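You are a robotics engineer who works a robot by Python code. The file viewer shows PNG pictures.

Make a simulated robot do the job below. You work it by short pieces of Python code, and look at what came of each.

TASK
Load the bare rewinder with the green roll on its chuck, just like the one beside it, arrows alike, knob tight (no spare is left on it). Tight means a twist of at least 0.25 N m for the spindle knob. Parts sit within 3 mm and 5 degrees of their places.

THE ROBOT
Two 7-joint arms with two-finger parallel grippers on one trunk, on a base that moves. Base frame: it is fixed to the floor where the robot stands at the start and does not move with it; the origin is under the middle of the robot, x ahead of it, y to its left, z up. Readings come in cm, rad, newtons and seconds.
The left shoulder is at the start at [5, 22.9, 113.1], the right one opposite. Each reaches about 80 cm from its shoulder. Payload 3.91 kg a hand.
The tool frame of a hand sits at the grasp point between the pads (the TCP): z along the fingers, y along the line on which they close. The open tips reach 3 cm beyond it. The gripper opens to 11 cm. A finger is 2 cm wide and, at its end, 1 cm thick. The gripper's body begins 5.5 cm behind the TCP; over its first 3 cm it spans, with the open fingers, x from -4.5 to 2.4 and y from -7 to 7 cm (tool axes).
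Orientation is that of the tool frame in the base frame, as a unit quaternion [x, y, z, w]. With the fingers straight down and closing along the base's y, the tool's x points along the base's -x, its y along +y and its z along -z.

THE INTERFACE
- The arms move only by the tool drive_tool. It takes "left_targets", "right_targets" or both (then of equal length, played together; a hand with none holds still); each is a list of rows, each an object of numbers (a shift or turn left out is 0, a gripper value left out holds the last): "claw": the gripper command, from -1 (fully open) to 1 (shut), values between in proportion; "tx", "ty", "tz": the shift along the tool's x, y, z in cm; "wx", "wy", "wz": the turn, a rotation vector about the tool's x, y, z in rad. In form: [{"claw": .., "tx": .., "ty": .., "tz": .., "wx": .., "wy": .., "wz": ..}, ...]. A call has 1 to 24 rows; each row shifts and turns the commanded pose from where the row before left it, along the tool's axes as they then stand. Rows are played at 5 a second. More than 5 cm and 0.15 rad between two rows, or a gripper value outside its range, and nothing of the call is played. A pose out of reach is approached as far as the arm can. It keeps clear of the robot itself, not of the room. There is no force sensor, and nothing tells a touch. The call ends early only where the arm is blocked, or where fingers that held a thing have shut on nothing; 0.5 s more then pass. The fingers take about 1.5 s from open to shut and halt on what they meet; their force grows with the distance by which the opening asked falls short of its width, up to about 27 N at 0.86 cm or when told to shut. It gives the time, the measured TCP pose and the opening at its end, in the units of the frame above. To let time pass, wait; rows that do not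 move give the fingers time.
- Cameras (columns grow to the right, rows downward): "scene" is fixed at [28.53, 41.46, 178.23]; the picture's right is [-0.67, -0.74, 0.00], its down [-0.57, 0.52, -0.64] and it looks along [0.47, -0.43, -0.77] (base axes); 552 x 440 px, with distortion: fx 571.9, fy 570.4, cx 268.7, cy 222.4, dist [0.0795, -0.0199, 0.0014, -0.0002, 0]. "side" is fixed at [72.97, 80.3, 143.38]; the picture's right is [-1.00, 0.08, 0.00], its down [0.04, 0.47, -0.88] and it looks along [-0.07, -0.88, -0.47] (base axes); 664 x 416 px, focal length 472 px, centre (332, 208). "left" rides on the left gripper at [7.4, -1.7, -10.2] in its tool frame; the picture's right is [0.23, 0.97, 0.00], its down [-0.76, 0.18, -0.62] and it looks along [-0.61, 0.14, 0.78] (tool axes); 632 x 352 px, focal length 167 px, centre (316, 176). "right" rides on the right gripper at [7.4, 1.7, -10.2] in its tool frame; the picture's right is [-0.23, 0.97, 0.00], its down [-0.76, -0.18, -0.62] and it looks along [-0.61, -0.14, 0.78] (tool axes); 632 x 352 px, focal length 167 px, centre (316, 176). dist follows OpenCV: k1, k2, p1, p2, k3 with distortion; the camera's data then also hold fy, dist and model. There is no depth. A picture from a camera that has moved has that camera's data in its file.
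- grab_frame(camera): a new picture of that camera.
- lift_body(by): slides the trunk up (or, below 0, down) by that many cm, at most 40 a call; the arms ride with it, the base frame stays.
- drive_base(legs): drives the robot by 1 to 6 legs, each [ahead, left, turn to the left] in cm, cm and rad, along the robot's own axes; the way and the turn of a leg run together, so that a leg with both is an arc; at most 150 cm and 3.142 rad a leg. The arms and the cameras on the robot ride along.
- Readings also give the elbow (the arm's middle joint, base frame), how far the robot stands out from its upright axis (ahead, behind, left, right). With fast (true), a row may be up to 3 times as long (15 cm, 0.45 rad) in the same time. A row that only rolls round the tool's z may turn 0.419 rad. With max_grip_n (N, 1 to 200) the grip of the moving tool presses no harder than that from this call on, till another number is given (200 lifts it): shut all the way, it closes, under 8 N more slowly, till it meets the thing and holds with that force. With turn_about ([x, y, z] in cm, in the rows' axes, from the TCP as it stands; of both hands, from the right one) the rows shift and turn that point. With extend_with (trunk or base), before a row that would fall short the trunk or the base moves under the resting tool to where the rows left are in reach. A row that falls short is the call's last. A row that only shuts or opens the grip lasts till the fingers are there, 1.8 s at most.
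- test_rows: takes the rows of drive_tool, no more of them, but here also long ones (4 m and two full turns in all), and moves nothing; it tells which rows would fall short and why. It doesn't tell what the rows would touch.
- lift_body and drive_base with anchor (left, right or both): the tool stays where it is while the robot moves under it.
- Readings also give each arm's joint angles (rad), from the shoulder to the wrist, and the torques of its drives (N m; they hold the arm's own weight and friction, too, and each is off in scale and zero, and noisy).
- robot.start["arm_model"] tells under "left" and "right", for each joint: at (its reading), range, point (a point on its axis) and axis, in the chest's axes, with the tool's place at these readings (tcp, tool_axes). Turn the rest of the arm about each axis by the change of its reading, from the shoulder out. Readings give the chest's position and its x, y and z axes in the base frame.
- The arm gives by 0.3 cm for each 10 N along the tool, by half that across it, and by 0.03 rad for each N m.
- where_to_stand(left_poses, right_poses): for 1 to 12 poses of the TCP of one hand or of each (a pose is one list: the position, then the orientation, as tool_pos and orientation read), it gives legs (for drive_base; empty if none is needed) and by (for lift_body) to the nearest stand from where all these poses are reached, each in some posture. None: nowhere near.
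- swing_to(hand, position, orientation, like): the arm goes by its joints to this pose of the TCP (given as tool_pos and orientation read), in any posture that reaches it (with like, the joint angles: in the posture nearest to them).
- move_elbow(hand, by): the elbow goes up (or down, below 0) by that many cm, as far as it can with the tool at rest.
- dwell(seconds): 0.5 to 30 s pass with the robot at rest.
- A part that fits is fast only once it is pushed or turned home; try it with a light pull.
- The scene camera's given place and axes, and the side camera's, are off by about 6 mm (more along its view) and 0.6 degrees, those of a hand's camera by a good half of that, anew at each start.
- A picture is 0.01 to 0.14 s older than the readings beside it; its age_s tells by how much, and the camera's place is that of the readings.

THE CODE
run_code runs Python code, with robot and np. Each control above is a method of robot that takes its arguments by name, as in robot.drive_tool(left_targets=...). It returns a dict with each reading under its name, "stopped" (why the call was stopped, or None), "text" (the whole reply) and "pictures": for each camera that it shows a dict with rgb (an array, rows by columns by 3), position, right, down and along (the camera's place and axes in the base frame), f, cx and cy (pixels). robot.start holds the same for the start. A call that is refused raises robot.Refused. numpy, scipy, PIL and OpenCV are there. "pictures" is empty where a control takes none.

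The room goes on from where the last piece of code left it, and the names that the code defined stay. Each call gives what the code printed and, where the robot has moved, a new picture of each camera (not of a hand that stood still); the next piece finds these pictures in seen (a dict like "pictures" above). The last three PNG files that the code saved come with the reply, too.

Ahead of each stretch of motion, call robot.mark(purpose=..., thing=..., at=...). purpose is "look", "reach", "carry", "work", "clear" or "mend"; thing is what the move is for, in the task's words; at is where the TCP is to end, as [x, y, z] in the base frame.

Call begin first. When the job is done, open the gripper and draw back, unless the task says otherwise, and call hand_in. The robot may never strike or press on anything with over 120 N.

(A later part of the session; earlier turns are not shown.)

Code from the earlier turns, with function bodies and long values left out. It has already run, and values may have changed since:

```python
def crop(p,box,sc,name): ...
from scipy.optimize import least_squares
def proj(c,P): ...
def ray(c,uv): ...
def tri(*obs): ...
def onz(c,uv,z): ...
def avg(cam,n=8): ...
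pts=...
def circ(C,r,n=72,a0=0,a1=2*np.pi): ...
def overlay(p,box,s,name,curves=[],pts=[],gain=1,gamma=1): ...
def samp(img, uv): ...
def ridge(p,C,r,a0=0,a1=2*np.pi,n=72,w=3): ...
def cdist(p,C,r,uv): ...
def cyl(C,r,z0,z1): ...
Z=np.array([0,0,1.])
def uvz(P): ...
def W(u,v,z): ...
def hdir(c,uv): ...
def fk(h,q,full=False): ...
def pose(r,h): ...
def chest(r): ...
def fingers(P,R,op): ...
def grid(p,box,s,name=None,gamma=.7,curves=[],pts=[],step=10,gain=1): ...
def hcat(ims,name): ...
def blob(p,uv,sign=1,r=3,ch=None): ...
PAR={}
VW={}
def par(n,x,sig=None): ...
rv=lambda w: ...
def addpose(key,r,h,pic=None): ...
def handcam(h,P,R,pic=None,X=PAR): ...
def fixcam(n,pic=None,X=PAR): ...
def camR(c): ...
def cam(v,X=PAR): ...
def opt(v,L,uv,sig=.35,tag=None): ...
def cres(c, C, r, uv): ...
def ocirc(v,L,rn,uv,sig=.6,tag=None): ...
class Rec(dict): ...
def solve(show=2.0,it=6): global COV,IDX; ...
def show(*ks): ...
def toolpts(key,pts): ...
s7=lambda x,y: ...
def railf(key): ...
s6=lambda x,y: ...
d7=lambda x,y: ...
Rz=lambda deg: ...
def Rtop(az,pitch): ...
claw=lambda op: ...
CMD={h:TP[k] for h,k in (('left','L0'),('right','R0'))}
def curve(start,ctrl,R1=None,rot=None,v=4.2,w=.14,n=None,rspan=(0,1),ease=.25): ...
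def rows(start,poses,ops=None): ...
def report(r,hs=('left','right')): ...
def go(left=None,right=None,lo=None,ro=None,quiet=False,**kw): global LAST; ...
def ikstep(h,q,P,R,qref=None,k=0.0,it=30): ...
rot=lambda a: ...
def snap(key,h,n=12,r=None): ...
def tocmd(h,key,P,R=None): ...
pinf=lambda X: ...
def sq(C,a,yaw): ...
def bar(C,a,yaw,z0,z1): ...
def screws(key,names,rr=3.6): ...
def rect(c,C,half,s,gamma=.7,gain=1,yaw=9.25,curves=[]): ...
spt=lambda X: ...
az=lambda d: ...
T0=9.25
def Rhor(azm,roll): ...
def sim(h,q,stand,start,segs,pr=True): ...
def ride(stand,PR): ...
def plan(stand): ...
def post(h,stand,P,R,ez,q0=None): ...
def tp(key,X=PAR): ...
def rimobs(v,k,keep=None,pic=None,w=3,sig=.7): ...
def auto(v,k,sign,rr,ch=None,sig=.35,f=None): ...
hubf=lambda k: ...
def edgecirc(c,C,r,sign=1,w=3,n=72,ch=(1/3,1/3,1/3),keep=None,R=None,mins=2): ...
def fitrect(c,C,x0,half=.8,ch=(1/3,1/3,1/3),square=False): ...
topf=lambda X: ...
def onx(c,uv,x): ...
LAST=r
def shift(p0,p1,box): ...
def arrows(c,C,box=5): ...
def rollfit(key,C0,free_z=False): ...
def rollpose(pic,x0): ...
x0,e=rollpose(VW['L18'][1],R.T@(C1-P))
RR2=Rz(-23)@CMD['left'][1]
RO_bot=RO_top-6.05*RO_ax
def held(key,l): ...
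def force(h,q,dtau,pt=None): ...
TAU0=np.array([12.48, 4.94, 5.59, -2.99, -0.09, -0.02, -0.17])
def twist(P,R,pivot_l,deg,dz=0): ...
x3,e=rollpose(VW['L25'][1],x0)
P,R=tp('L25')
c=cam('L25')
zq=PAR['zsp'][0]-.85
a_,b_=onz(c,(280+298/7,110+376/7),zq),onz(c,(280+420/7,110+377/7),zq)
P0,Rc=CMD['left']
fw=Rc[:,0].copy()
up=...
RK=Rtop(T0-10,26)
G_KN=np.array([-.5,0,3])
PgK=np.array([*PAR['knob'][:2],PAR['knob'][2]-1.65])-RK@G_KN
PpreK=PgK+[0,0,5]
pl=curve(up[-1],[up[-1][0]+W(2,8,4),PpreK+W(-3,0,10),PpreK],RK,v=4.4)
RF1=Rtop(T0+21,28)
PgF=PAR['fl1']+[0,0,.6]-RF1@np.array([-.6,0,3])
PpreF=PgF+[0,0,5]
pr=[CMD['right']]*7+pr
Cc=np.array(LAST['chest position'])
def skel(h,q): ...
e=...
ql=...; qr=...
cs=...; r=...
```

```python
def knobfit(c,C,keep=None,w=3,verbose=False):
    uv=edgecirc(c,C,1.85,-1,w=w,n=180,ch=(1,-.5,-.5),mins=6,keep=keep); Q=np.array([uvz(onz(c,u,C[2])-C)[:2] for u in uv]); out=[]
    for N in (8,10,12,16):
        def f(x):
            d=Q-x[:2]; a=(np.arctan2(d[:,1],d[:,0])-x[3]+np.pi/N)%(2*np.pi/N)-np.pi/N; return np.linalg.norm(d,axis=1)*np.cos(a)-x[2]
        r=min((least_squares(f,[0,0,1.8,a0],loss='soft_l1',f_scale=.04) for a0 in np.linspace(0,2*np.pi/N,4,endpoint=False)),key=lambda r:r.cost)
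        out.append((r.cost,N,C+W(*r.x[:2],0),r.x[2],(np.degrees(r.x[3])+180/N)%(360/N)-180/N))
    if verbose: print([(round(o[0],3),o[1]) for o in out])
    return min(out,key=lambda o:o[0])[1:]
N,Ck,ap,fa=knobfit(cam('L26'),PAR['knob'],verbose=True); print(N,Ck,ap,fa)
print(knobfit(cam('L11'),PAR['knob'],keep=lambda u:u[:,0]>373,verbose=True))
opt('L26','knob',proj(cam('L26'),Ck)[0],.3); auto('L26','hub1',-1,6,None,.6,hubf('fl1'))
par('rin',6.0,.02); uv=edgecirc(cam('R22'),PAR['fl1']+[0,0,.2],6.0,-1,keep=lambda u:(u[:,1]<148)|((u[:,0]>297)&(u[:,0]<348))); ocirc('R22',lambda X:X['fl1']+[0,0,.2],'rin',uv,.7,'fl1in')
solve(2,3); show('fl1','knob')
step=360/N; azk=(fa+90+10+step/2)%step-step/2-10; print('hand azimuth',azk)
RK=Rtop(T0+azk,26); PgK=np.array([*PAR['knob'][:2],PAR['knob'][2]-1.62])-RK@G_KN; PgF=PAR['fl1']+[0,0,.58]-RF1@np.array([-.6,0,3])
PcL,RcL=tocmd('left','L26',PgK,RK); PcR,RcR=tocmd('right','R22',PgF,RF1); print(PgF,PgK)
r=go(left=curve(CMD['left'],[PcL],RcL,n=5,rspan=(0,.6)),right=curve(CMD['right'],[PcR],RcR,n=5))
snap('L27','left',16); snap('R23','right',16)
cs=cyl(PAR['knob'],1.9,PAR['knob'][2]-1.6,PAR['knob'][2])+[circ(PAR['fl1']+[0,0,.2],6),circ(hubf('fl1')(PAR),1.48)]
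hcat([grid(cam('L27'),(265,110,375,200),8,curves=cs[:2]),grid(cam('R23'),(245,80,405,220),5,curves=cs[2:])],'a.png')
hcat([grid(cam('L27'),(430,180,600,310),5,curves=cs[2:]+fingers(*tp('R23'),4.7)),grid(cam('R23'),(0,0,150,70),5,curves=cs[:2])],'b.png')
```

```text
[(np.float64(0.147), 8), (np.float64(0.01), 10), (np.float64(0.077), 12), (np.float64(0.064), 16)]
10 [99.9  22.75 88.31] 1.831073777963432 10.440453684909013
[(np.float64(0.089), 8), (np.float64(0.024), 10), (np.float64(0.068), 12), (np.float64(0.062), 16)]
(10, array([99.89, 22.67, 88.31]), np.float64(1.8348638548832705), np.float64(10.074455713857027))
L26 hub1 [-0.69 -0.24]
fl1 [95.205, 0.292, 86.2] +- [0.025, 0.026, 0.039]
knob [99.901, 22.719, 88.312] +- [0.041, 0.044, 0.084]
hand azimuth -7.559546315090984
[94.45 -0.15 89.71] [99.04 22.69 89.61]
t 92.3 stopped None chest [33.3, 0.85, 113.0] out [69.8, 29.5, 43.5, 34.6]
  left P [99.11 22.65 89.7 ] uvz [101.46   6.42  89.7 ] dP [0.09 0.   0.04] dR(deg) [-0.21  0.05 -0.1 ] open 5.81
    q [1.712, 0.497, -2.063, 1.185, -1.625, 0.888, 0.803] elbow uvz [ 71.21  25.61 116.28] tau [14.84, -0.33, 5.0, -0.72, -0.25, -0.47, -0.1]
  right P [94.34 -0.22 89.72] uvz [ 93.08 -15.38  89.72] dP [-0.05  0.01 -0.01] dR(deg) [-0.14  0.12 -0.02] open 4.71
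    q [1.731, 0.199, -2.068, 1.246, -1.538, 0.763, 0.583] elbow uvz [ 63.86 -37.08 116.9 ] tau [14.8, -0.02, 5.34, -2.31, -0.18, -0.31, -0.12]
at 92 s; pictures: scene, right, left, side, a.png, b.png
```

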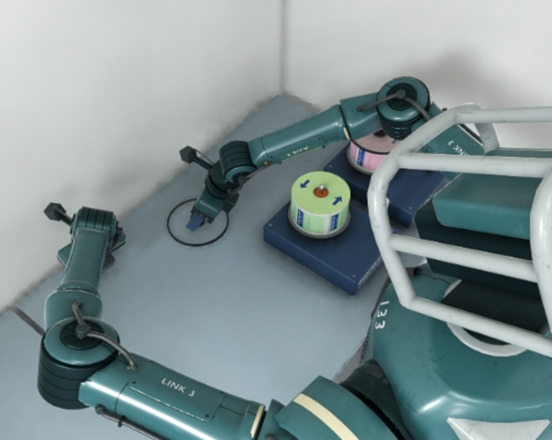

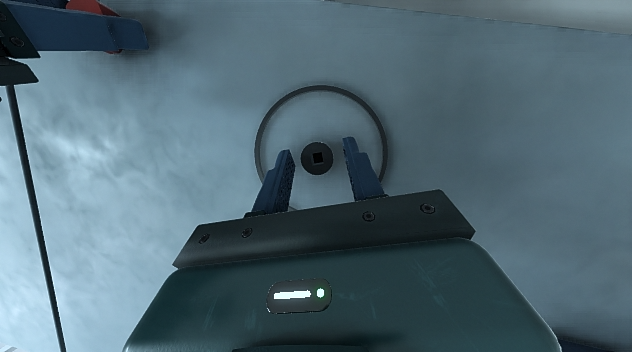

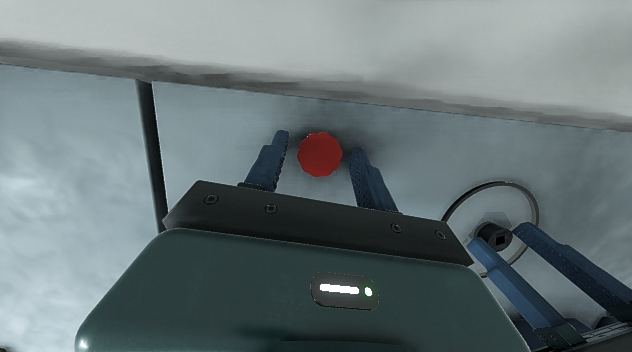

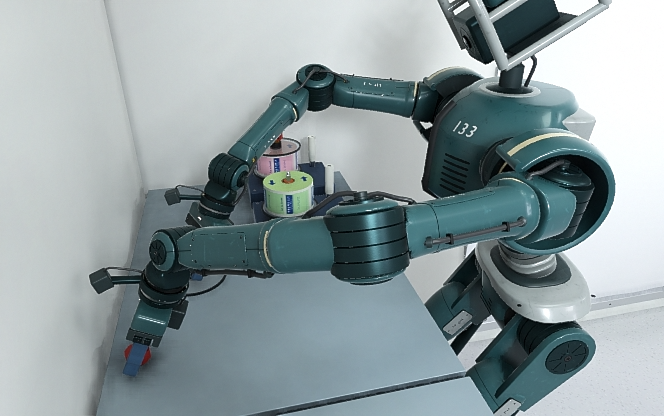

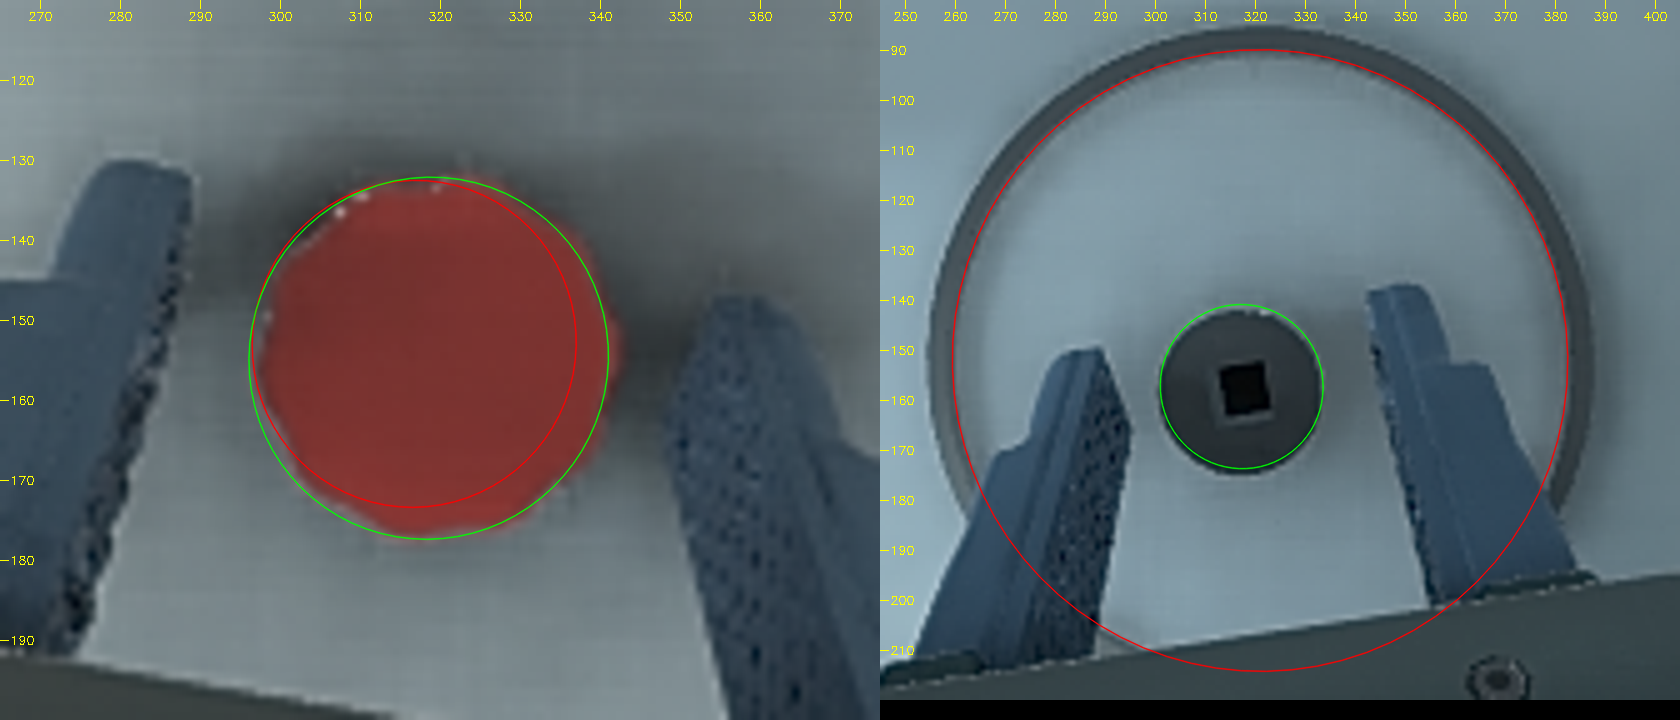

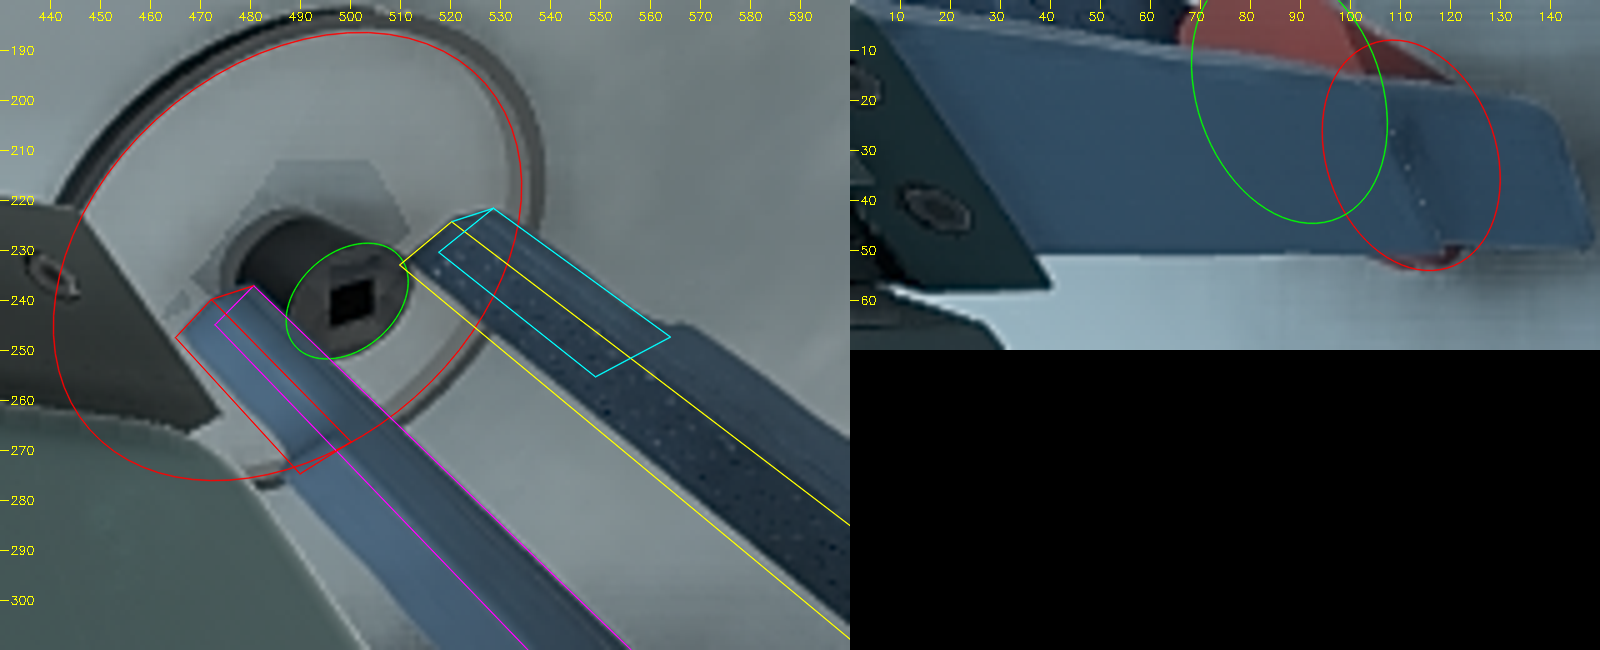

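```python
r=go(left=[CMD['left']],right=[CMD['right']],lo=0,ro=0,max_grip_n=16)
snap('L28','left',16); snap('R24','right',20); c=cam('R24'); P,R=tp('R24')
def flfit(key,C0):
    c=cam(key); uv=edgecirc(c,C0+[0,0,.2],6.0,-1,keep=lambda u:u[:,1]<182)
    f=least_squares(lambda x:cres(c,x,6.0,uv),C0+[0,0,.2],loss='soft_l1'); return f.x-[0,0,.2]
C=flfit('R24',PAR['fl1']); fr=fitrect(c,C+[0,0,1.42],[.04,-.05,.88,.88,21],.72); print(C,fr)
F2C=R.T@(C-P); F2R=R.T@Rz(T0+fr[0][4])
PL,RLe=tp('L28'); N,Ck,ap,fa=knobfit(cam('L28'),PAR['knob'],keep=lambda u:(u[:,0]>303)); print(Ck,ap,fa); KN_top=RLe.T@(Ck-PL); KN_ax=RLe.T@Z; print(KN_top)
RF2=Rz(5-fr[0][4])@CMD['right'][1]; tip=spt(PAR); Ph=tip+[0,0,.2+.8]-RF2@F2C; P0=CMD['right'][0]
pr=curve(CMD['right'],[P0+[0,0,17],P0+W(-4,-2,20),Ph+[0,0,4],Ph],RF2,v=4)
q=LAST['right_joint angles']; Cc=np.array(LAST['chest position'])
for P_,R_ in pr: q,e,el=ikstep('right',q,P_-Cc,R_,it=6)
zmin=min((p+R_@F2C)[2] for p,R_ in pr if np.linalg.norm((p+R_@F2C-tip)[:2])<14); print(q,uvz(el+Cc),len(pr),zmin,robot.test_rows(right_targets=rows(CMD['right'],pr))['text'])
if 2.7<r['right_opening']<3.1 and uvz(el+Cc)[1]>-53 and zmin>102.2:
    robot.mark(purpose='carry',thing='upper flange',at=(np.array([*tip[:2],99.5])-RF2@F2C).round(1).tolist())
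    r=go(right=pr); snap('R25','right',24); c=cam('R25'); P,R=tp('R25'); C=P+R@F2C; print(flfit('R25',C)-C,C-tip)
    hcat([grid(c,(245,80,405,220),5,curves=[circ(C+[0,0,.2],6)]),grid(c,(298,138,338,178),18,gamma=.8,step=5)],'a.png')
```

```text
t 94.3 stopped None chest [33.3, 0.85, 113.0] out [69.8, 29.5, 43.5, 34.6]
  left P [99.1  22.66 89.68] uvz [101.45   6.44  89.68] dP [0.08 0.01 0.02] dR(deg) [ 0.01  0.16 -0.05] open 3.62
    q [1.712, 0.499, -2.063, 1.185, -1.625, 0.888, 0.805] elbow uvz [ 71.21  25.61 116.28] tau [14.87, -0.64, 5.06, -0.95, -0.24, -0.4, -0.16]
  right P [94.34 -0.19 89.71] uvz [ 93.08 -15.35  89.71] dP [-0.05  0.04 -0.02] dR(deg) [-0.1  -0.01 -0.  ] open 2.87
    q [1.731, 0.199, -2.068, 1.25, -1.541, 0.757, 0.586] elbow uvz [ 63.93 -37.32 117.13] tau [15.17, 0.73, 5.42, -1.95, -0.25, -0.32, -0.12]
[95.2   0.22 86.12] (array([ 0.05, -0.02,  0.9 ,  0.84, 21.09,  0.05]), np.float64(0.4992534156593104))
[99.91 22.59 88.31] 1.8312365013857437 10.060223373449162
[0.12 0.03 1.6 ]
[ 2.37  0.88 -2.08  2.25 -1.54  1.13  1.09] [ 45.82 -52.82 127.53] 13 102.55303810179271 every row is in reach
t 97.3 stopped None chest [33.31, 0.86, 113.0] out [69.8, 29.5, 43.5, 52.4]
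  right P [ 74.65 -15.39 106.06] uvz [ 71.21 -27.19 106.06] dP [-0.08  0.14 -0.17] dR(deg) [ 0.1  -0.24 -0.02] open 2.87
    q [2.388, 0.869, -2.108, 2.262, -1.546, 1.11, 1.107] elbow uvz [ 46.05 -52.81 128.06] tau [8.31, -2.89, 5.01, -3.23, -0.37, -0.13, -0.15]
[ 0.01 -0.02  0.08] [0.03 0.09 0.85]
at 97 s; pictures: scene, right, left, side, a.png
```

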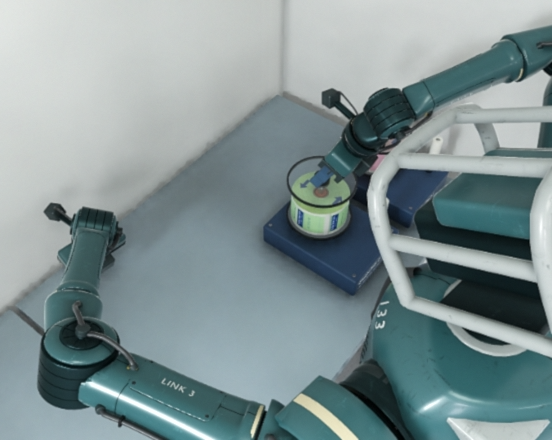

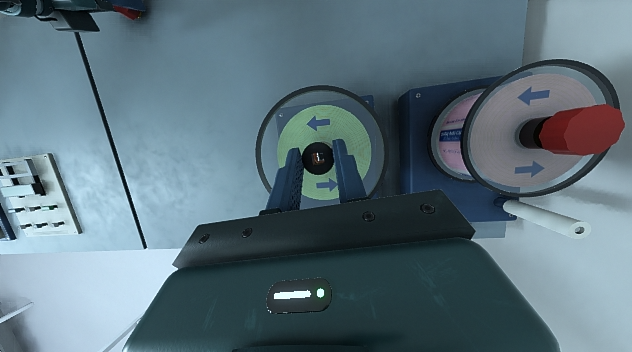

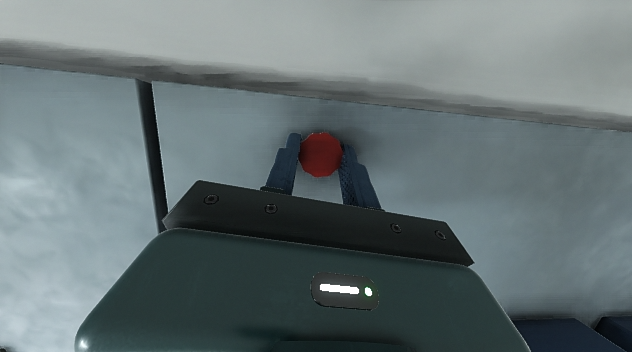

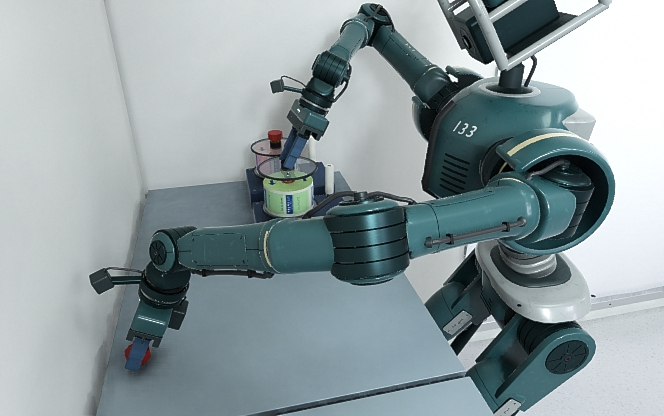

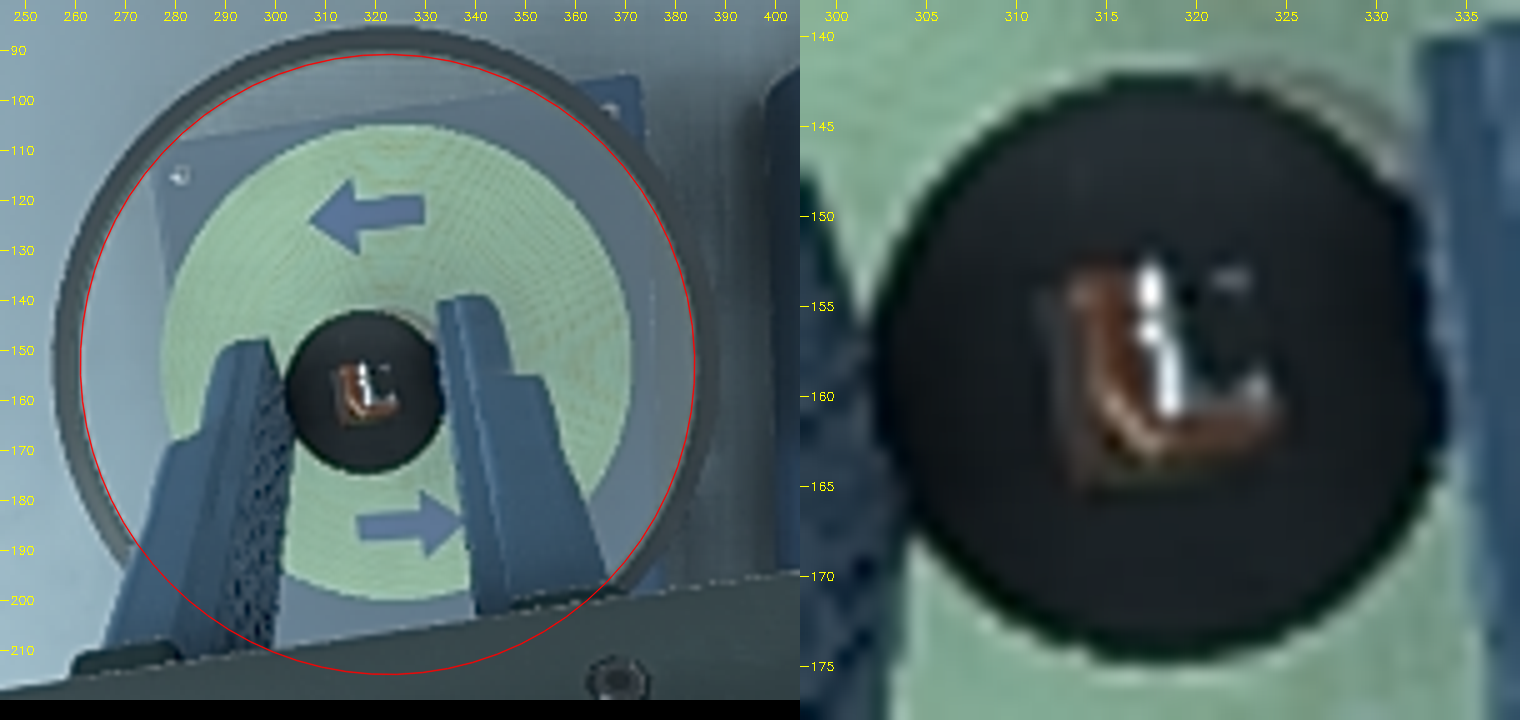

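```python
F2C=R.T@((flfit('R25',C)+C)/2-P)
opt('R25','sE',(281.0,115.0),.4); screws('R25',('sC',),4)
par('zroll',99.27,.08); rollf=lambda X:np.array([X['sp'][0],X['sp'][1],X['zroll'][0]])
uv=edgecirc(cam('R25'),rollf(PAR),5.5,-1,w=3,ch=(0,1,-1),mins=4,keep=lambda u:(u[:,1]<162)|((u[:,0]>305)&(u[:,0]<336))|((u[:,0]>366)&(u[:,1]<172)))); ocirc('R25',rollf,'rroll',uv,1.5,'rolltop')
solve(2,3); c=cam('R25'); P,R=tp('R25'); C=P+R@F2C; tip=spt(PAR); show('zroll'); print(C-tip,np.degrees(R@F2R[:,2]),az(R@F2R[:,0])-T0)
cs=[sq(tip-[0,0,.85],1,T0+5),circ(tip,.3),sq(C-[0,0,.2],1.06,T0+5),sq(C+[0,0,1.4],1.06,T0+5),circ(C+[0,0,1.4],1.47)]
hcat([grid(c,(298,138,338,178),18,gamma=.6,step=5,curves=cs),grid(fixcam('side',avg('side',2)),(250,145,330,215),10,curves=[circ(C,6.3),circ(tip,.3)])],'a.png')
print(arrows(c,rollf(PAR)))
```

```text
Traceback (most recent call last):
  File "code62", line 5
    uv=edgecirc(cam('R25'),rollf(PAR),5.5,-1,w=3,ch=(0,1,-1),mins=4,keep=lambda u:(u[:,1]<162)|((u[:,0]>305)&(u[:,0]<336))|((u[:,0]>366)&(u[:,1]<172)))); ocirc('R25',rollf,'rroll',uv,1.5,'rolltop')
                                                                                                                                                       ^
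SyntaxError: unmatched ')'
at 97 s; pictures: none, as the robot has not moved
```

```python
F2C=R.T@((flfit('R25',C)+C)/2-P)
opt('R25','sE',(281.0,115.0),.4); screws('R25',('sC',),4)
par('zroll',99.27,.08); rollf=lambda X:np.array([X['sp'][0],X['sp'][1],X['zroll'][0]])
kp=lambda u:(u[:,1]<162)|((u[:,0]>305)&(u[:,0]<336))|((u[:,0]>366)&(u[:,1]<172))
uv=edgecirc(cam('R25'),rollf(PAR),5.5,-1,w=3,ch=(0,1,-1),mins=4,keep=kp); ocirc('R25',rollf,'rroll',uv,1.5,'rolltop')
solve(2,3); c=cam('R25'); P,R=tp('R25'); C=P+R@F2C; tip=spt(PAR); show('zroll'); print(C-tip,np.degrees(R@F2R[:,2]),az(R@F2R[:,0])-T0)
cs=[sq(tip-[0,0,.85],1,T0+5),circ(tip,.3),sq(C-[0,0,.2],1.06,T0+5),sq(C+[0,0,1.4],1.06,T0+5),circ(C+[0,0,1.4],1.47)]
hcat([grid(c,(298,138,338,178),18,gamma=.6,step=5,curves=cs),grid(fixcam('side',avg('side',2)),(250,145,330,215),10,curves=[circ(C,6.3),circ(tip,.3)])],'a.png')
print(arrows(c,rollf(PAR)))
```

```text
sC [-0.54 -0.2 ] 
zroll [99.288] +- [0.067]
[-0.01  0.03  0.91] [-0.19 -0.24 57.29] 5.034442774209516
[(2.8, 3214), (-136.7, 17606), (106.3, 12340)]
at 97 s; pictures: a.png
```

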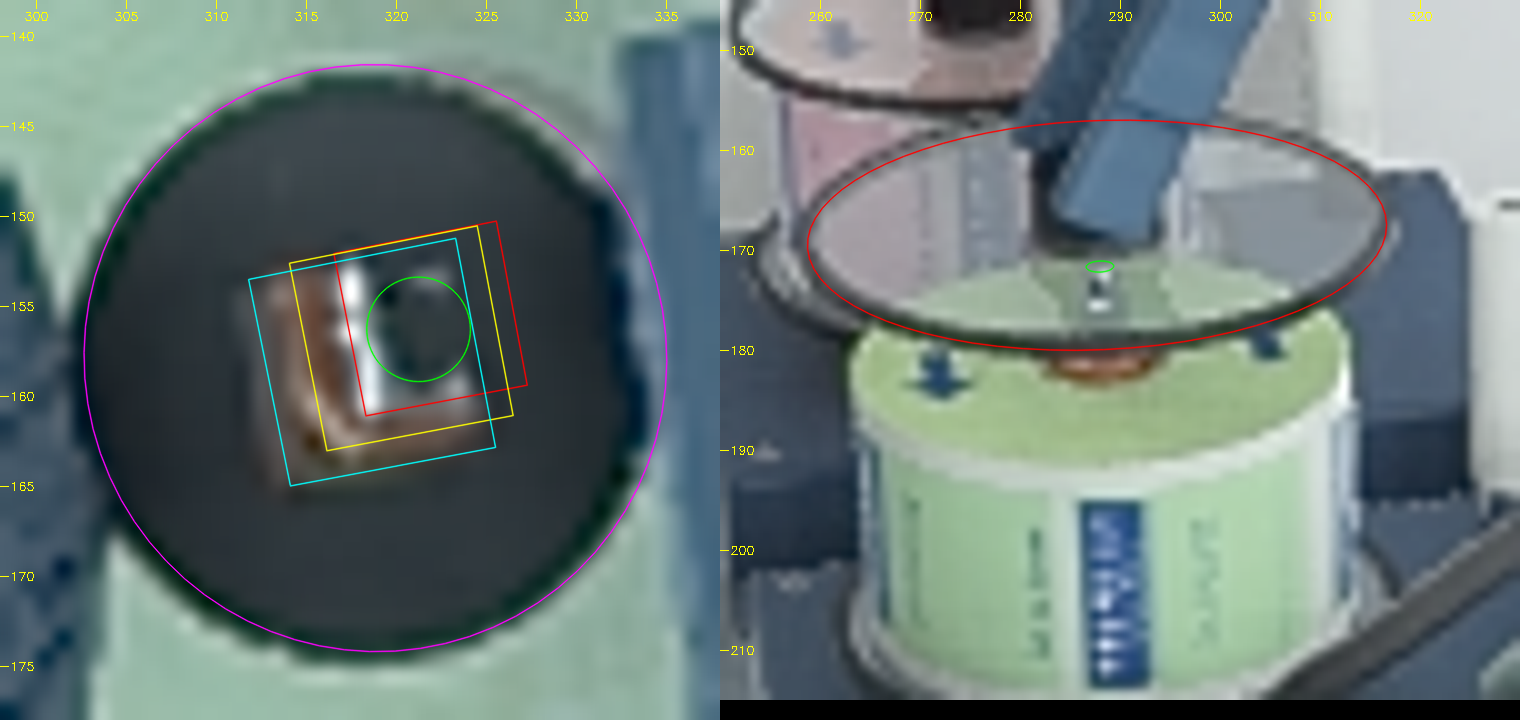

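```python
P0,Rc=CMD['right']; dx=W(.06,-.08,0); TAUR=np.array(LAST['right_joint torques']); z0=LAST['right_tool_pos'][2]-P0[2]
r=go(right=[(P0+dx+[0,0,z],Rc) for z in (-.3,-.7,-1.1,-1.4,-1.7,-1.95)])
F=force('right',r['right_joint angles'],np.array(r['right_joint torques'])-TAUR); dzz=r['right_tool_pos'][2]-CMD['right'][0][2]-z0; print(F,dzz)
p1=avg('right',12)
if dzz<.2 and F[2]<5:
    r=go(right=[(P0+dx+[0,0,z],Rc) for z in (-2.4,-2.8,-3.05)])
    F=force('right',r['right_joint angles'],np.array(r['right_joint torques'])-TAUR); dzz=r['right_tool_pos'][2]-CMD['right'][0][2]-z0; print(F,dzz)
snap('R26','right',16); c=cam('R26'); P,R=tp('R26'); C=flfit('R26',P+R@F2C); print(C,P+R@F2C,PAR['top'])
hcat([grid(p1,(298,138,338,178),12,gamma=.7,step=5),grid(c,(298,138,338,178),12,gamma=.7,step=5),grid(fixcam('side',avg('side',2)),(250,145,330,215),9,curves=[circ([*tip[:2],PAR['top'][2]],6.3)])],'a.png')
```

```text
t 98.8 stopped None chest [33.23, 0.81, 113.13] out [69.8, 29.5, 43.5, 52.4]
  right P [ 74.82 -15.56 104.2 ] uvz [ 71.35 -27.38 104.2 ] dP [ 0.02  0.04 -0.08] dR(deg) [-0.06 -0.15  0.06] open 2.87
    q [2.349, 0.873, -2.129, 2.279, -1.609, 1.086, 1.136] elbow uvz [ 46.58 -52.86 127.24] tau [7.94, -2.11, 4.43, -2.84, -0.61, -0.17, -0.15]
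[-1.85 -0.17  1.79] 0.09000000000000341
t 99.7 stopped None chest [33.25, 0.81, 113.13] out [69.8, 29.5, 43.5, 52.5]
  right P [ 74.67 -15.67 103.37] uvz [ 71.18 -27.47 103.37] dP [-0.13 -0.07  0.19] dR(deg) [-0.11 -0.38 -0.08] open 2.87
    q [2.325, 0.874, -2.143, 2.293, -1.656, 1.072, 1.164] elbow uvz [ 46.9  -52.87 126.57] tau [7.52, -2.18, 4.32, -2.35, -0.51, -0.18, -0.04]
[-1.29 -0.48  2.43] 0.35999999999999943
[ 75.64 -15.53  99.73] [ 75.69 -15.5   99.69] [ 78.95 -36.16  99.58]
at 100 s; pictures: scene, right, side, a.png
```

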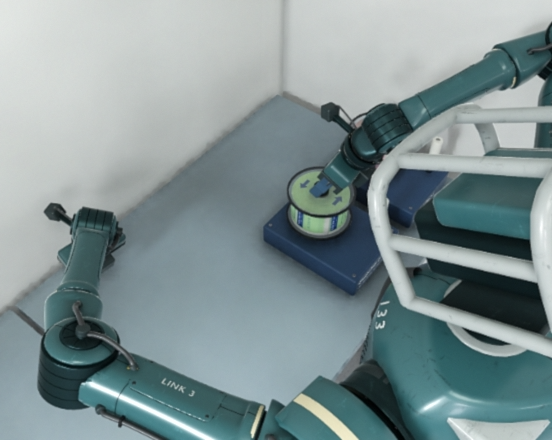

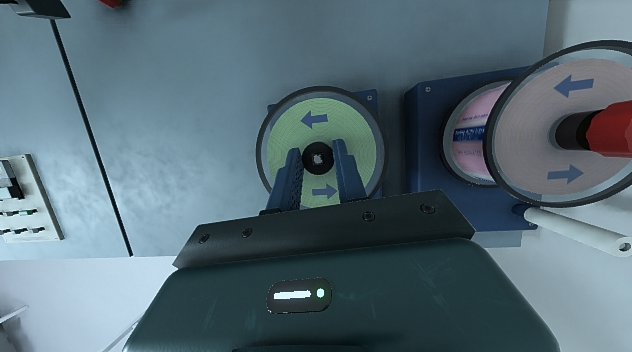

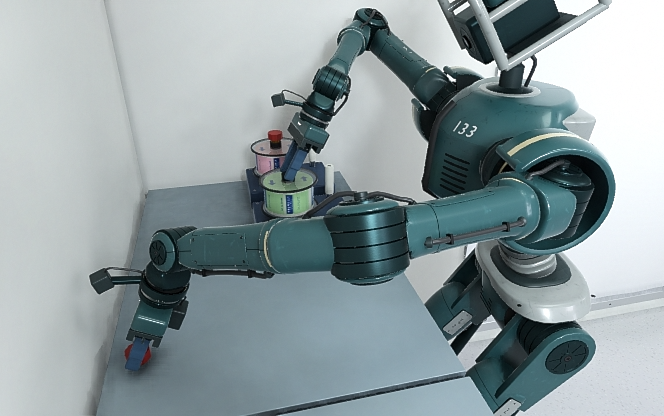

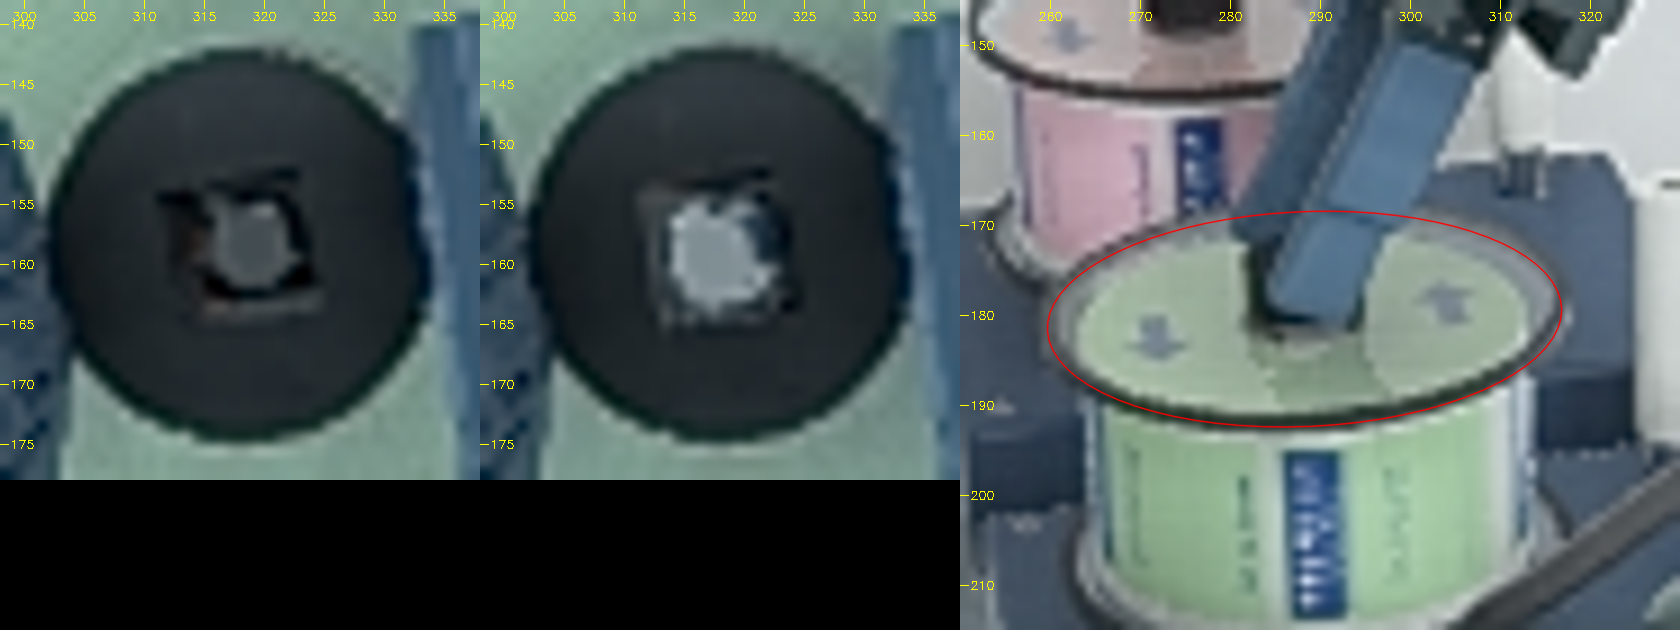

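```python
P0,Rc=CMD['right']; PARK=W(85,-43,115)
up=[(P0+[0,0,.2],Rc)]+[(P0+[0,0,z],Rc) for z in (1.4,3.8)]
pr=up+curve(up[-1],[up[-1][0]+W(4,-1,5),PARK],rot=lambda a:Rc@Rtop(T0+5,28).T@Rtop(T0+5+70*a,28*(1-a)),v=3.5)
RK2=Rz(-25)@CMD['left'][1]; KN_bot=KN_top-2.3*KN_ax; Ph=tip+[0,0,.7]-RK2@KN_bot; PL0=CMD['left'][0]
pl=curve(CMD['left'],[PL0+[0,0,12],PL0+W(-10,-8,20),Ph+W(2,4,5),Ph+[0,0,2],Ph],RK2,v=3.8)
pl=[CMD['left']]*1+pl
Cc=np.array(LAST['chest position']); ql=LAST['left_joint angles']; qr=LAST['right_joint angles']; dm=99; ev=0
for i in range(max(len(pl),len(pr))):
    ql,e1,el=ikstep('left',ql,pl[min(i,len(pl)-1)][0]-Cc,pl[min(i,len(pl)-1)][1],it=6); qr,e2,er=ikstep('right',qr,pr[min(i,len(pr)-1)][0]-Cc,pr[min(i,len(pr)-1)][1],it=6)
    A,B=skel('left',ql),skel('right',qr); dm=min(dm,np.linalg.norm(A[:,None]-B[None],axis=2).min()); ev=min(ev,uvz(er+Cc)[1])
print(len(pl),len(pr),dm,ev,ql,qr)
if dm>14 and ev>-53.3:
    robot.mark(purpose='clear',thing='upper flange',at=PARK.round(1).tolist())
    r=go(right=pr[:3],ro=5.0,quiet=True)
    robot.mark(purpose='carry',thing='spindle knob',at=(Ph-[0,0,.9]).round(1).tolist())
    r=go(left=pl[1:],right=pr[3:],ro=5.4)
    snap('L29','left',16); c=cam('L29'); P,R=tp('L29'); FT=np.array([*tip[:2],PAR['top'][2]]); print(P+R@KN_bot-tip)
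    hcat([grid(c,(235,70,395,215),5.5,curves=[circ(FT+[0,0,.2],6),circ(P+R@KN_top,1.88)]),grid(fixcam('side',avg('side',2)),(250,135,330,215),10,curves=[circ(FT,6.3),circ(P+R@KN_bot,1.1)])],'a.png')
```

```text
18 15 15.411149420918138 -52.86370050259795 [ 2.11 -0.13 -1.78  1.53 -1.45  1.18  1.27] [ 2.11  0.52 -1.97  0.88 -1.14  1.78 -1.16]
t 104.5 stopped None chest [33.27, 0.82, 113.15] out [63.1, 29.5, 29.5, 43.8]
  left P [ 74.86 -15.09 105.92] uvz [ 71.46 -26.93 105.92] dP [-0.02 -0.1  -0.02] dR(deg) [0.29 0.16 0.01] open 3.62
    q [2.112, -0.134, -1.773, 1.525, -1.452, 1.187, 1.267] elbow uvz [ 66.5    7.15 128.46] tau [10.67, 4.58, 5.31, -2.19, -0.41, -0.29, -0.17]
  right P [ 90.7  -28.8  114.96] uvz [ 84.89 -43.   114.96] dP [-0.11 -0.02 -0.04] dR(deg) [ 0.06 -0.08 -0.07] open 5.38
    q [2.11, 0.538, -1.95, 0.901, -1.159, 1.785, -1.147] elbow uvz [ 55.44 -45.75 126.64] tau [14.17, -1.31, 3.92, -2.22, 0.0, 0.02, -0.16]
[ 0.07 -0.03  0.7 ]
at 104 s; pictures: scene, right, left, side, a.png
```

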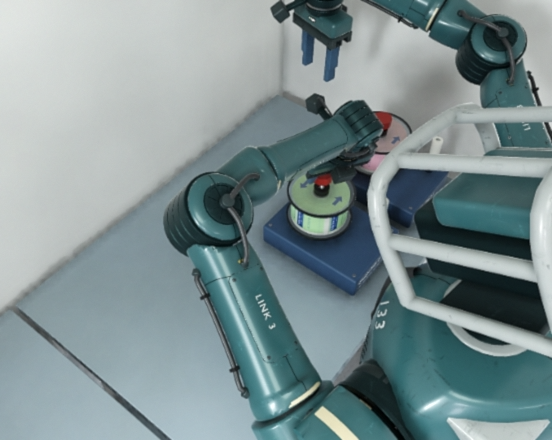

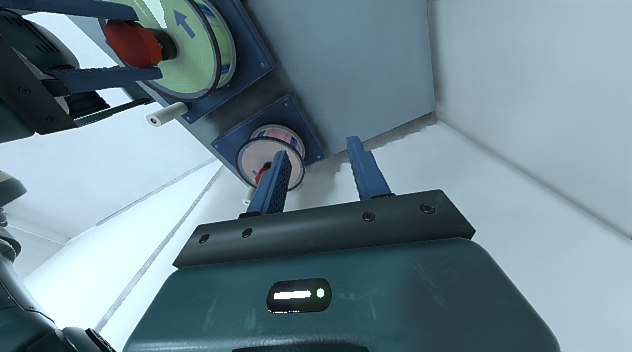

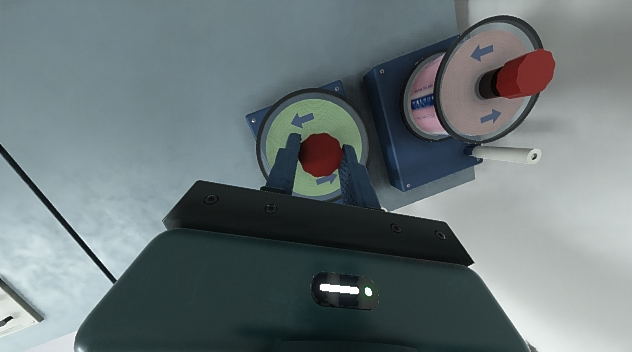

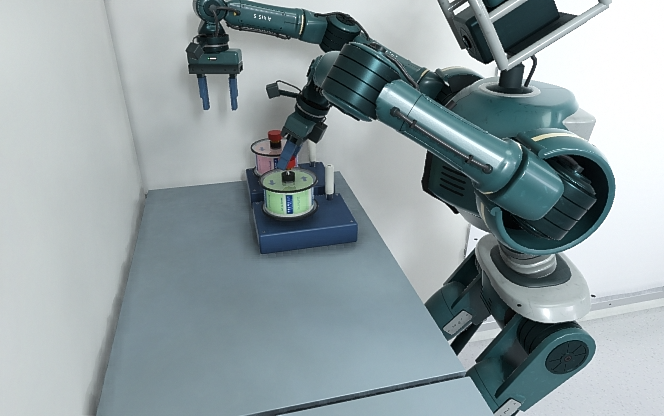

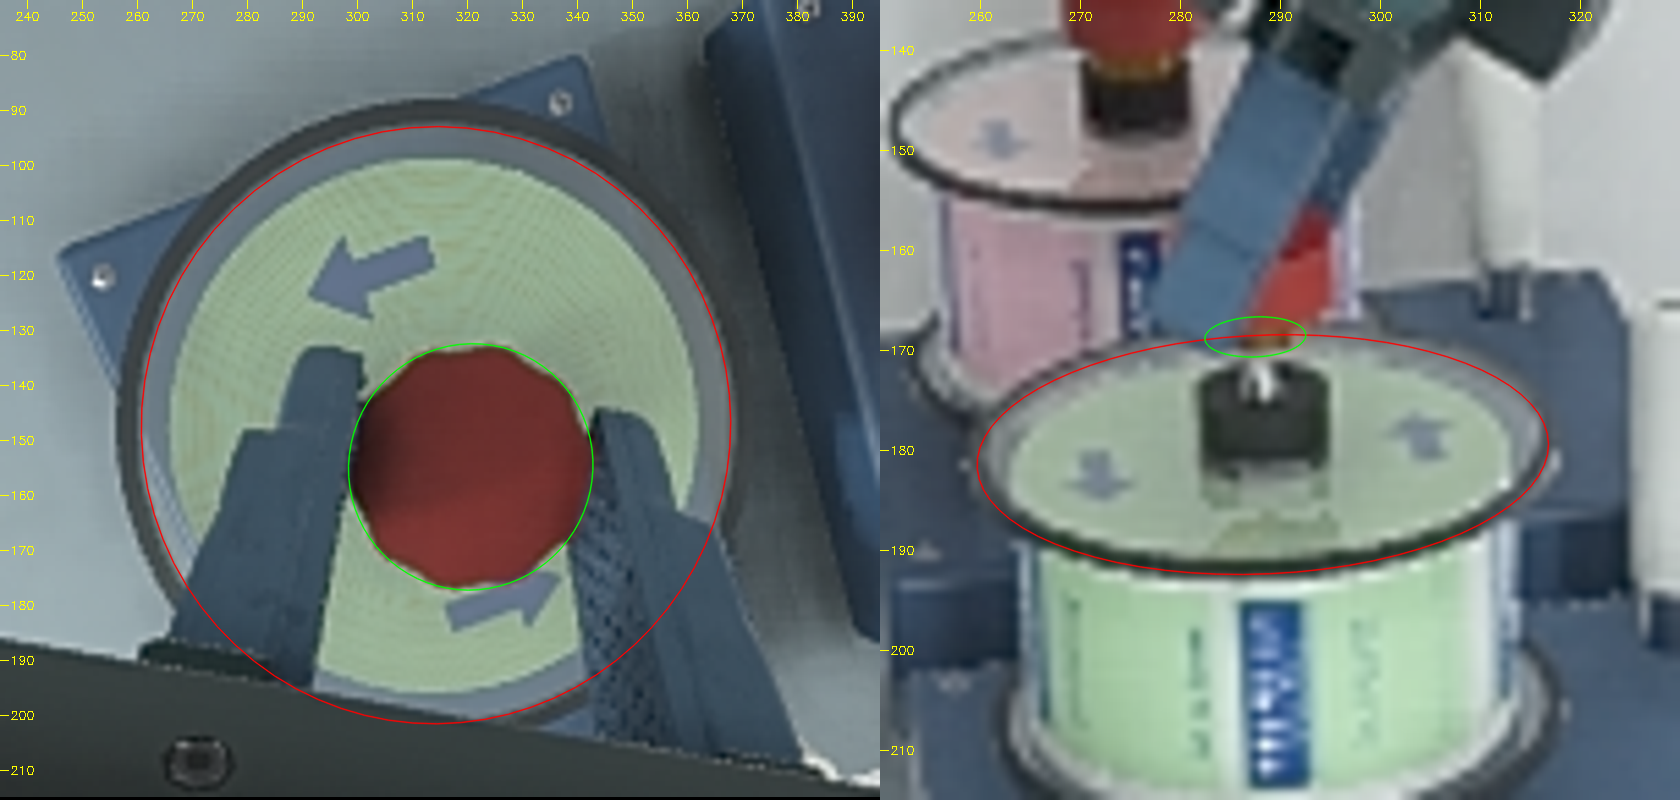

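```python
def rimfit(key,C0,keep):
    c=cam(key); uv=edgecirc(c,C0+[0,0,.2],6.0,-1,keep=keep,w=2.5)
    f=least_squares(lambda x:cres(c,x,6.0,uv),C0+[0,0,.2],loss='soft_l1',f_scale=.3); return f.x-[0,0,.2]
kpL=lambda u:(u[:,1]<160)|((u[:,0]<267)&(u[:,1]<174))|((u[:,0]>322)&(u[:,0]<338))
Cf=rimfit('L29',FT,kpL); N,Ck,ap,fa=knobfit(c,P+R@KN_top,keep=lambda u:(u[:,0]>305)); print(Cf,Ck-(P+R@KN_top),ap,fa,np.degrees(R@KN_ax))
d=Cf-(P+R@KN_bot); print(d)
P0,Rc=CMD['left']; TAUL=np.array(LAST['left_joint torques']); z0=LAST['left_tool_pos'][2]-P0[2]; dx=d*[1,1,0]
if np.linalg.norm(dx)<.25:
    r=go(left=[(P0+dx+[0,0,z],Rc) for z in (-.25,-.55,-.8,-1.0)])
    F=force('left',r['left_joint angles'],np.array(r['left_joint torques'])-TAUL); print(F,r['left_tool_pos'][2]-CMD['left'][0][2]-z0)
    snap('L30','left',16); c=cam('L30'); P,R=tp('L30'); Cf=rimfit('L30',FT,kpL); N,Ck,ap,fa=knobfit(c,P+R@KN_top,keep=lambda u:(u[:,0]>305)); print('knob top over rim centre',Ck-Cf,ap,fa)
    snap('R27','right',12)
    hcat([grid(cam('R27'),(80,0,230,110),6),grid(fixcam('side',avg('side',2)),(250,125,330,205),10,curves=[circ(FT,6.3)])],'a.png')
KS=tri((cam('scene'),pts['knob s'][0]),(cam('side'),pts['knob s'][1]),(cam('L6'),(314.3,104.3)))[0]; print('sample knob top',KS,KS-PAR['top'])
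```

```text
[ 75.66 -15.34  99.7 ] [-0.01  0.    0.  ] 1.815573374440983 -14.115803922967515 [ 0.   -0.13 57.3 ]
[-0.03  0.02 -2.55]
t 105.4 stopped None chest [33.24, 0.8, 113.16] out [63.1, 29.5, 29.5, 43.8]
  left P [ 74.85 -14.97 105.07] uvz [ 71.47 -26.81 105.07] dP [ 0.   -0.    0.13] dR(deg) [ 0.07  0.09 -0.15] open 3.62
    q [2.103, -0.136, -1.784, 1.538, -1.468, 1.173, 1.281] elbow uvz [ 66.7    6.83 128.47] tau [8.65, 4.2, 3.5, -1.53, -0.4, -0.09, -0.15]
[-2.09  0.    5.38] 0.14999999999999147
knob top over rim centre [-0.06 -0.    4.1 ] 1.8144401313680265 -14.453443576140131
sample knob top [ 78.95 -36.02 103.43] [0.   0.14 3.85]
at 105 s; pictures: scene, left, side, a.png
```

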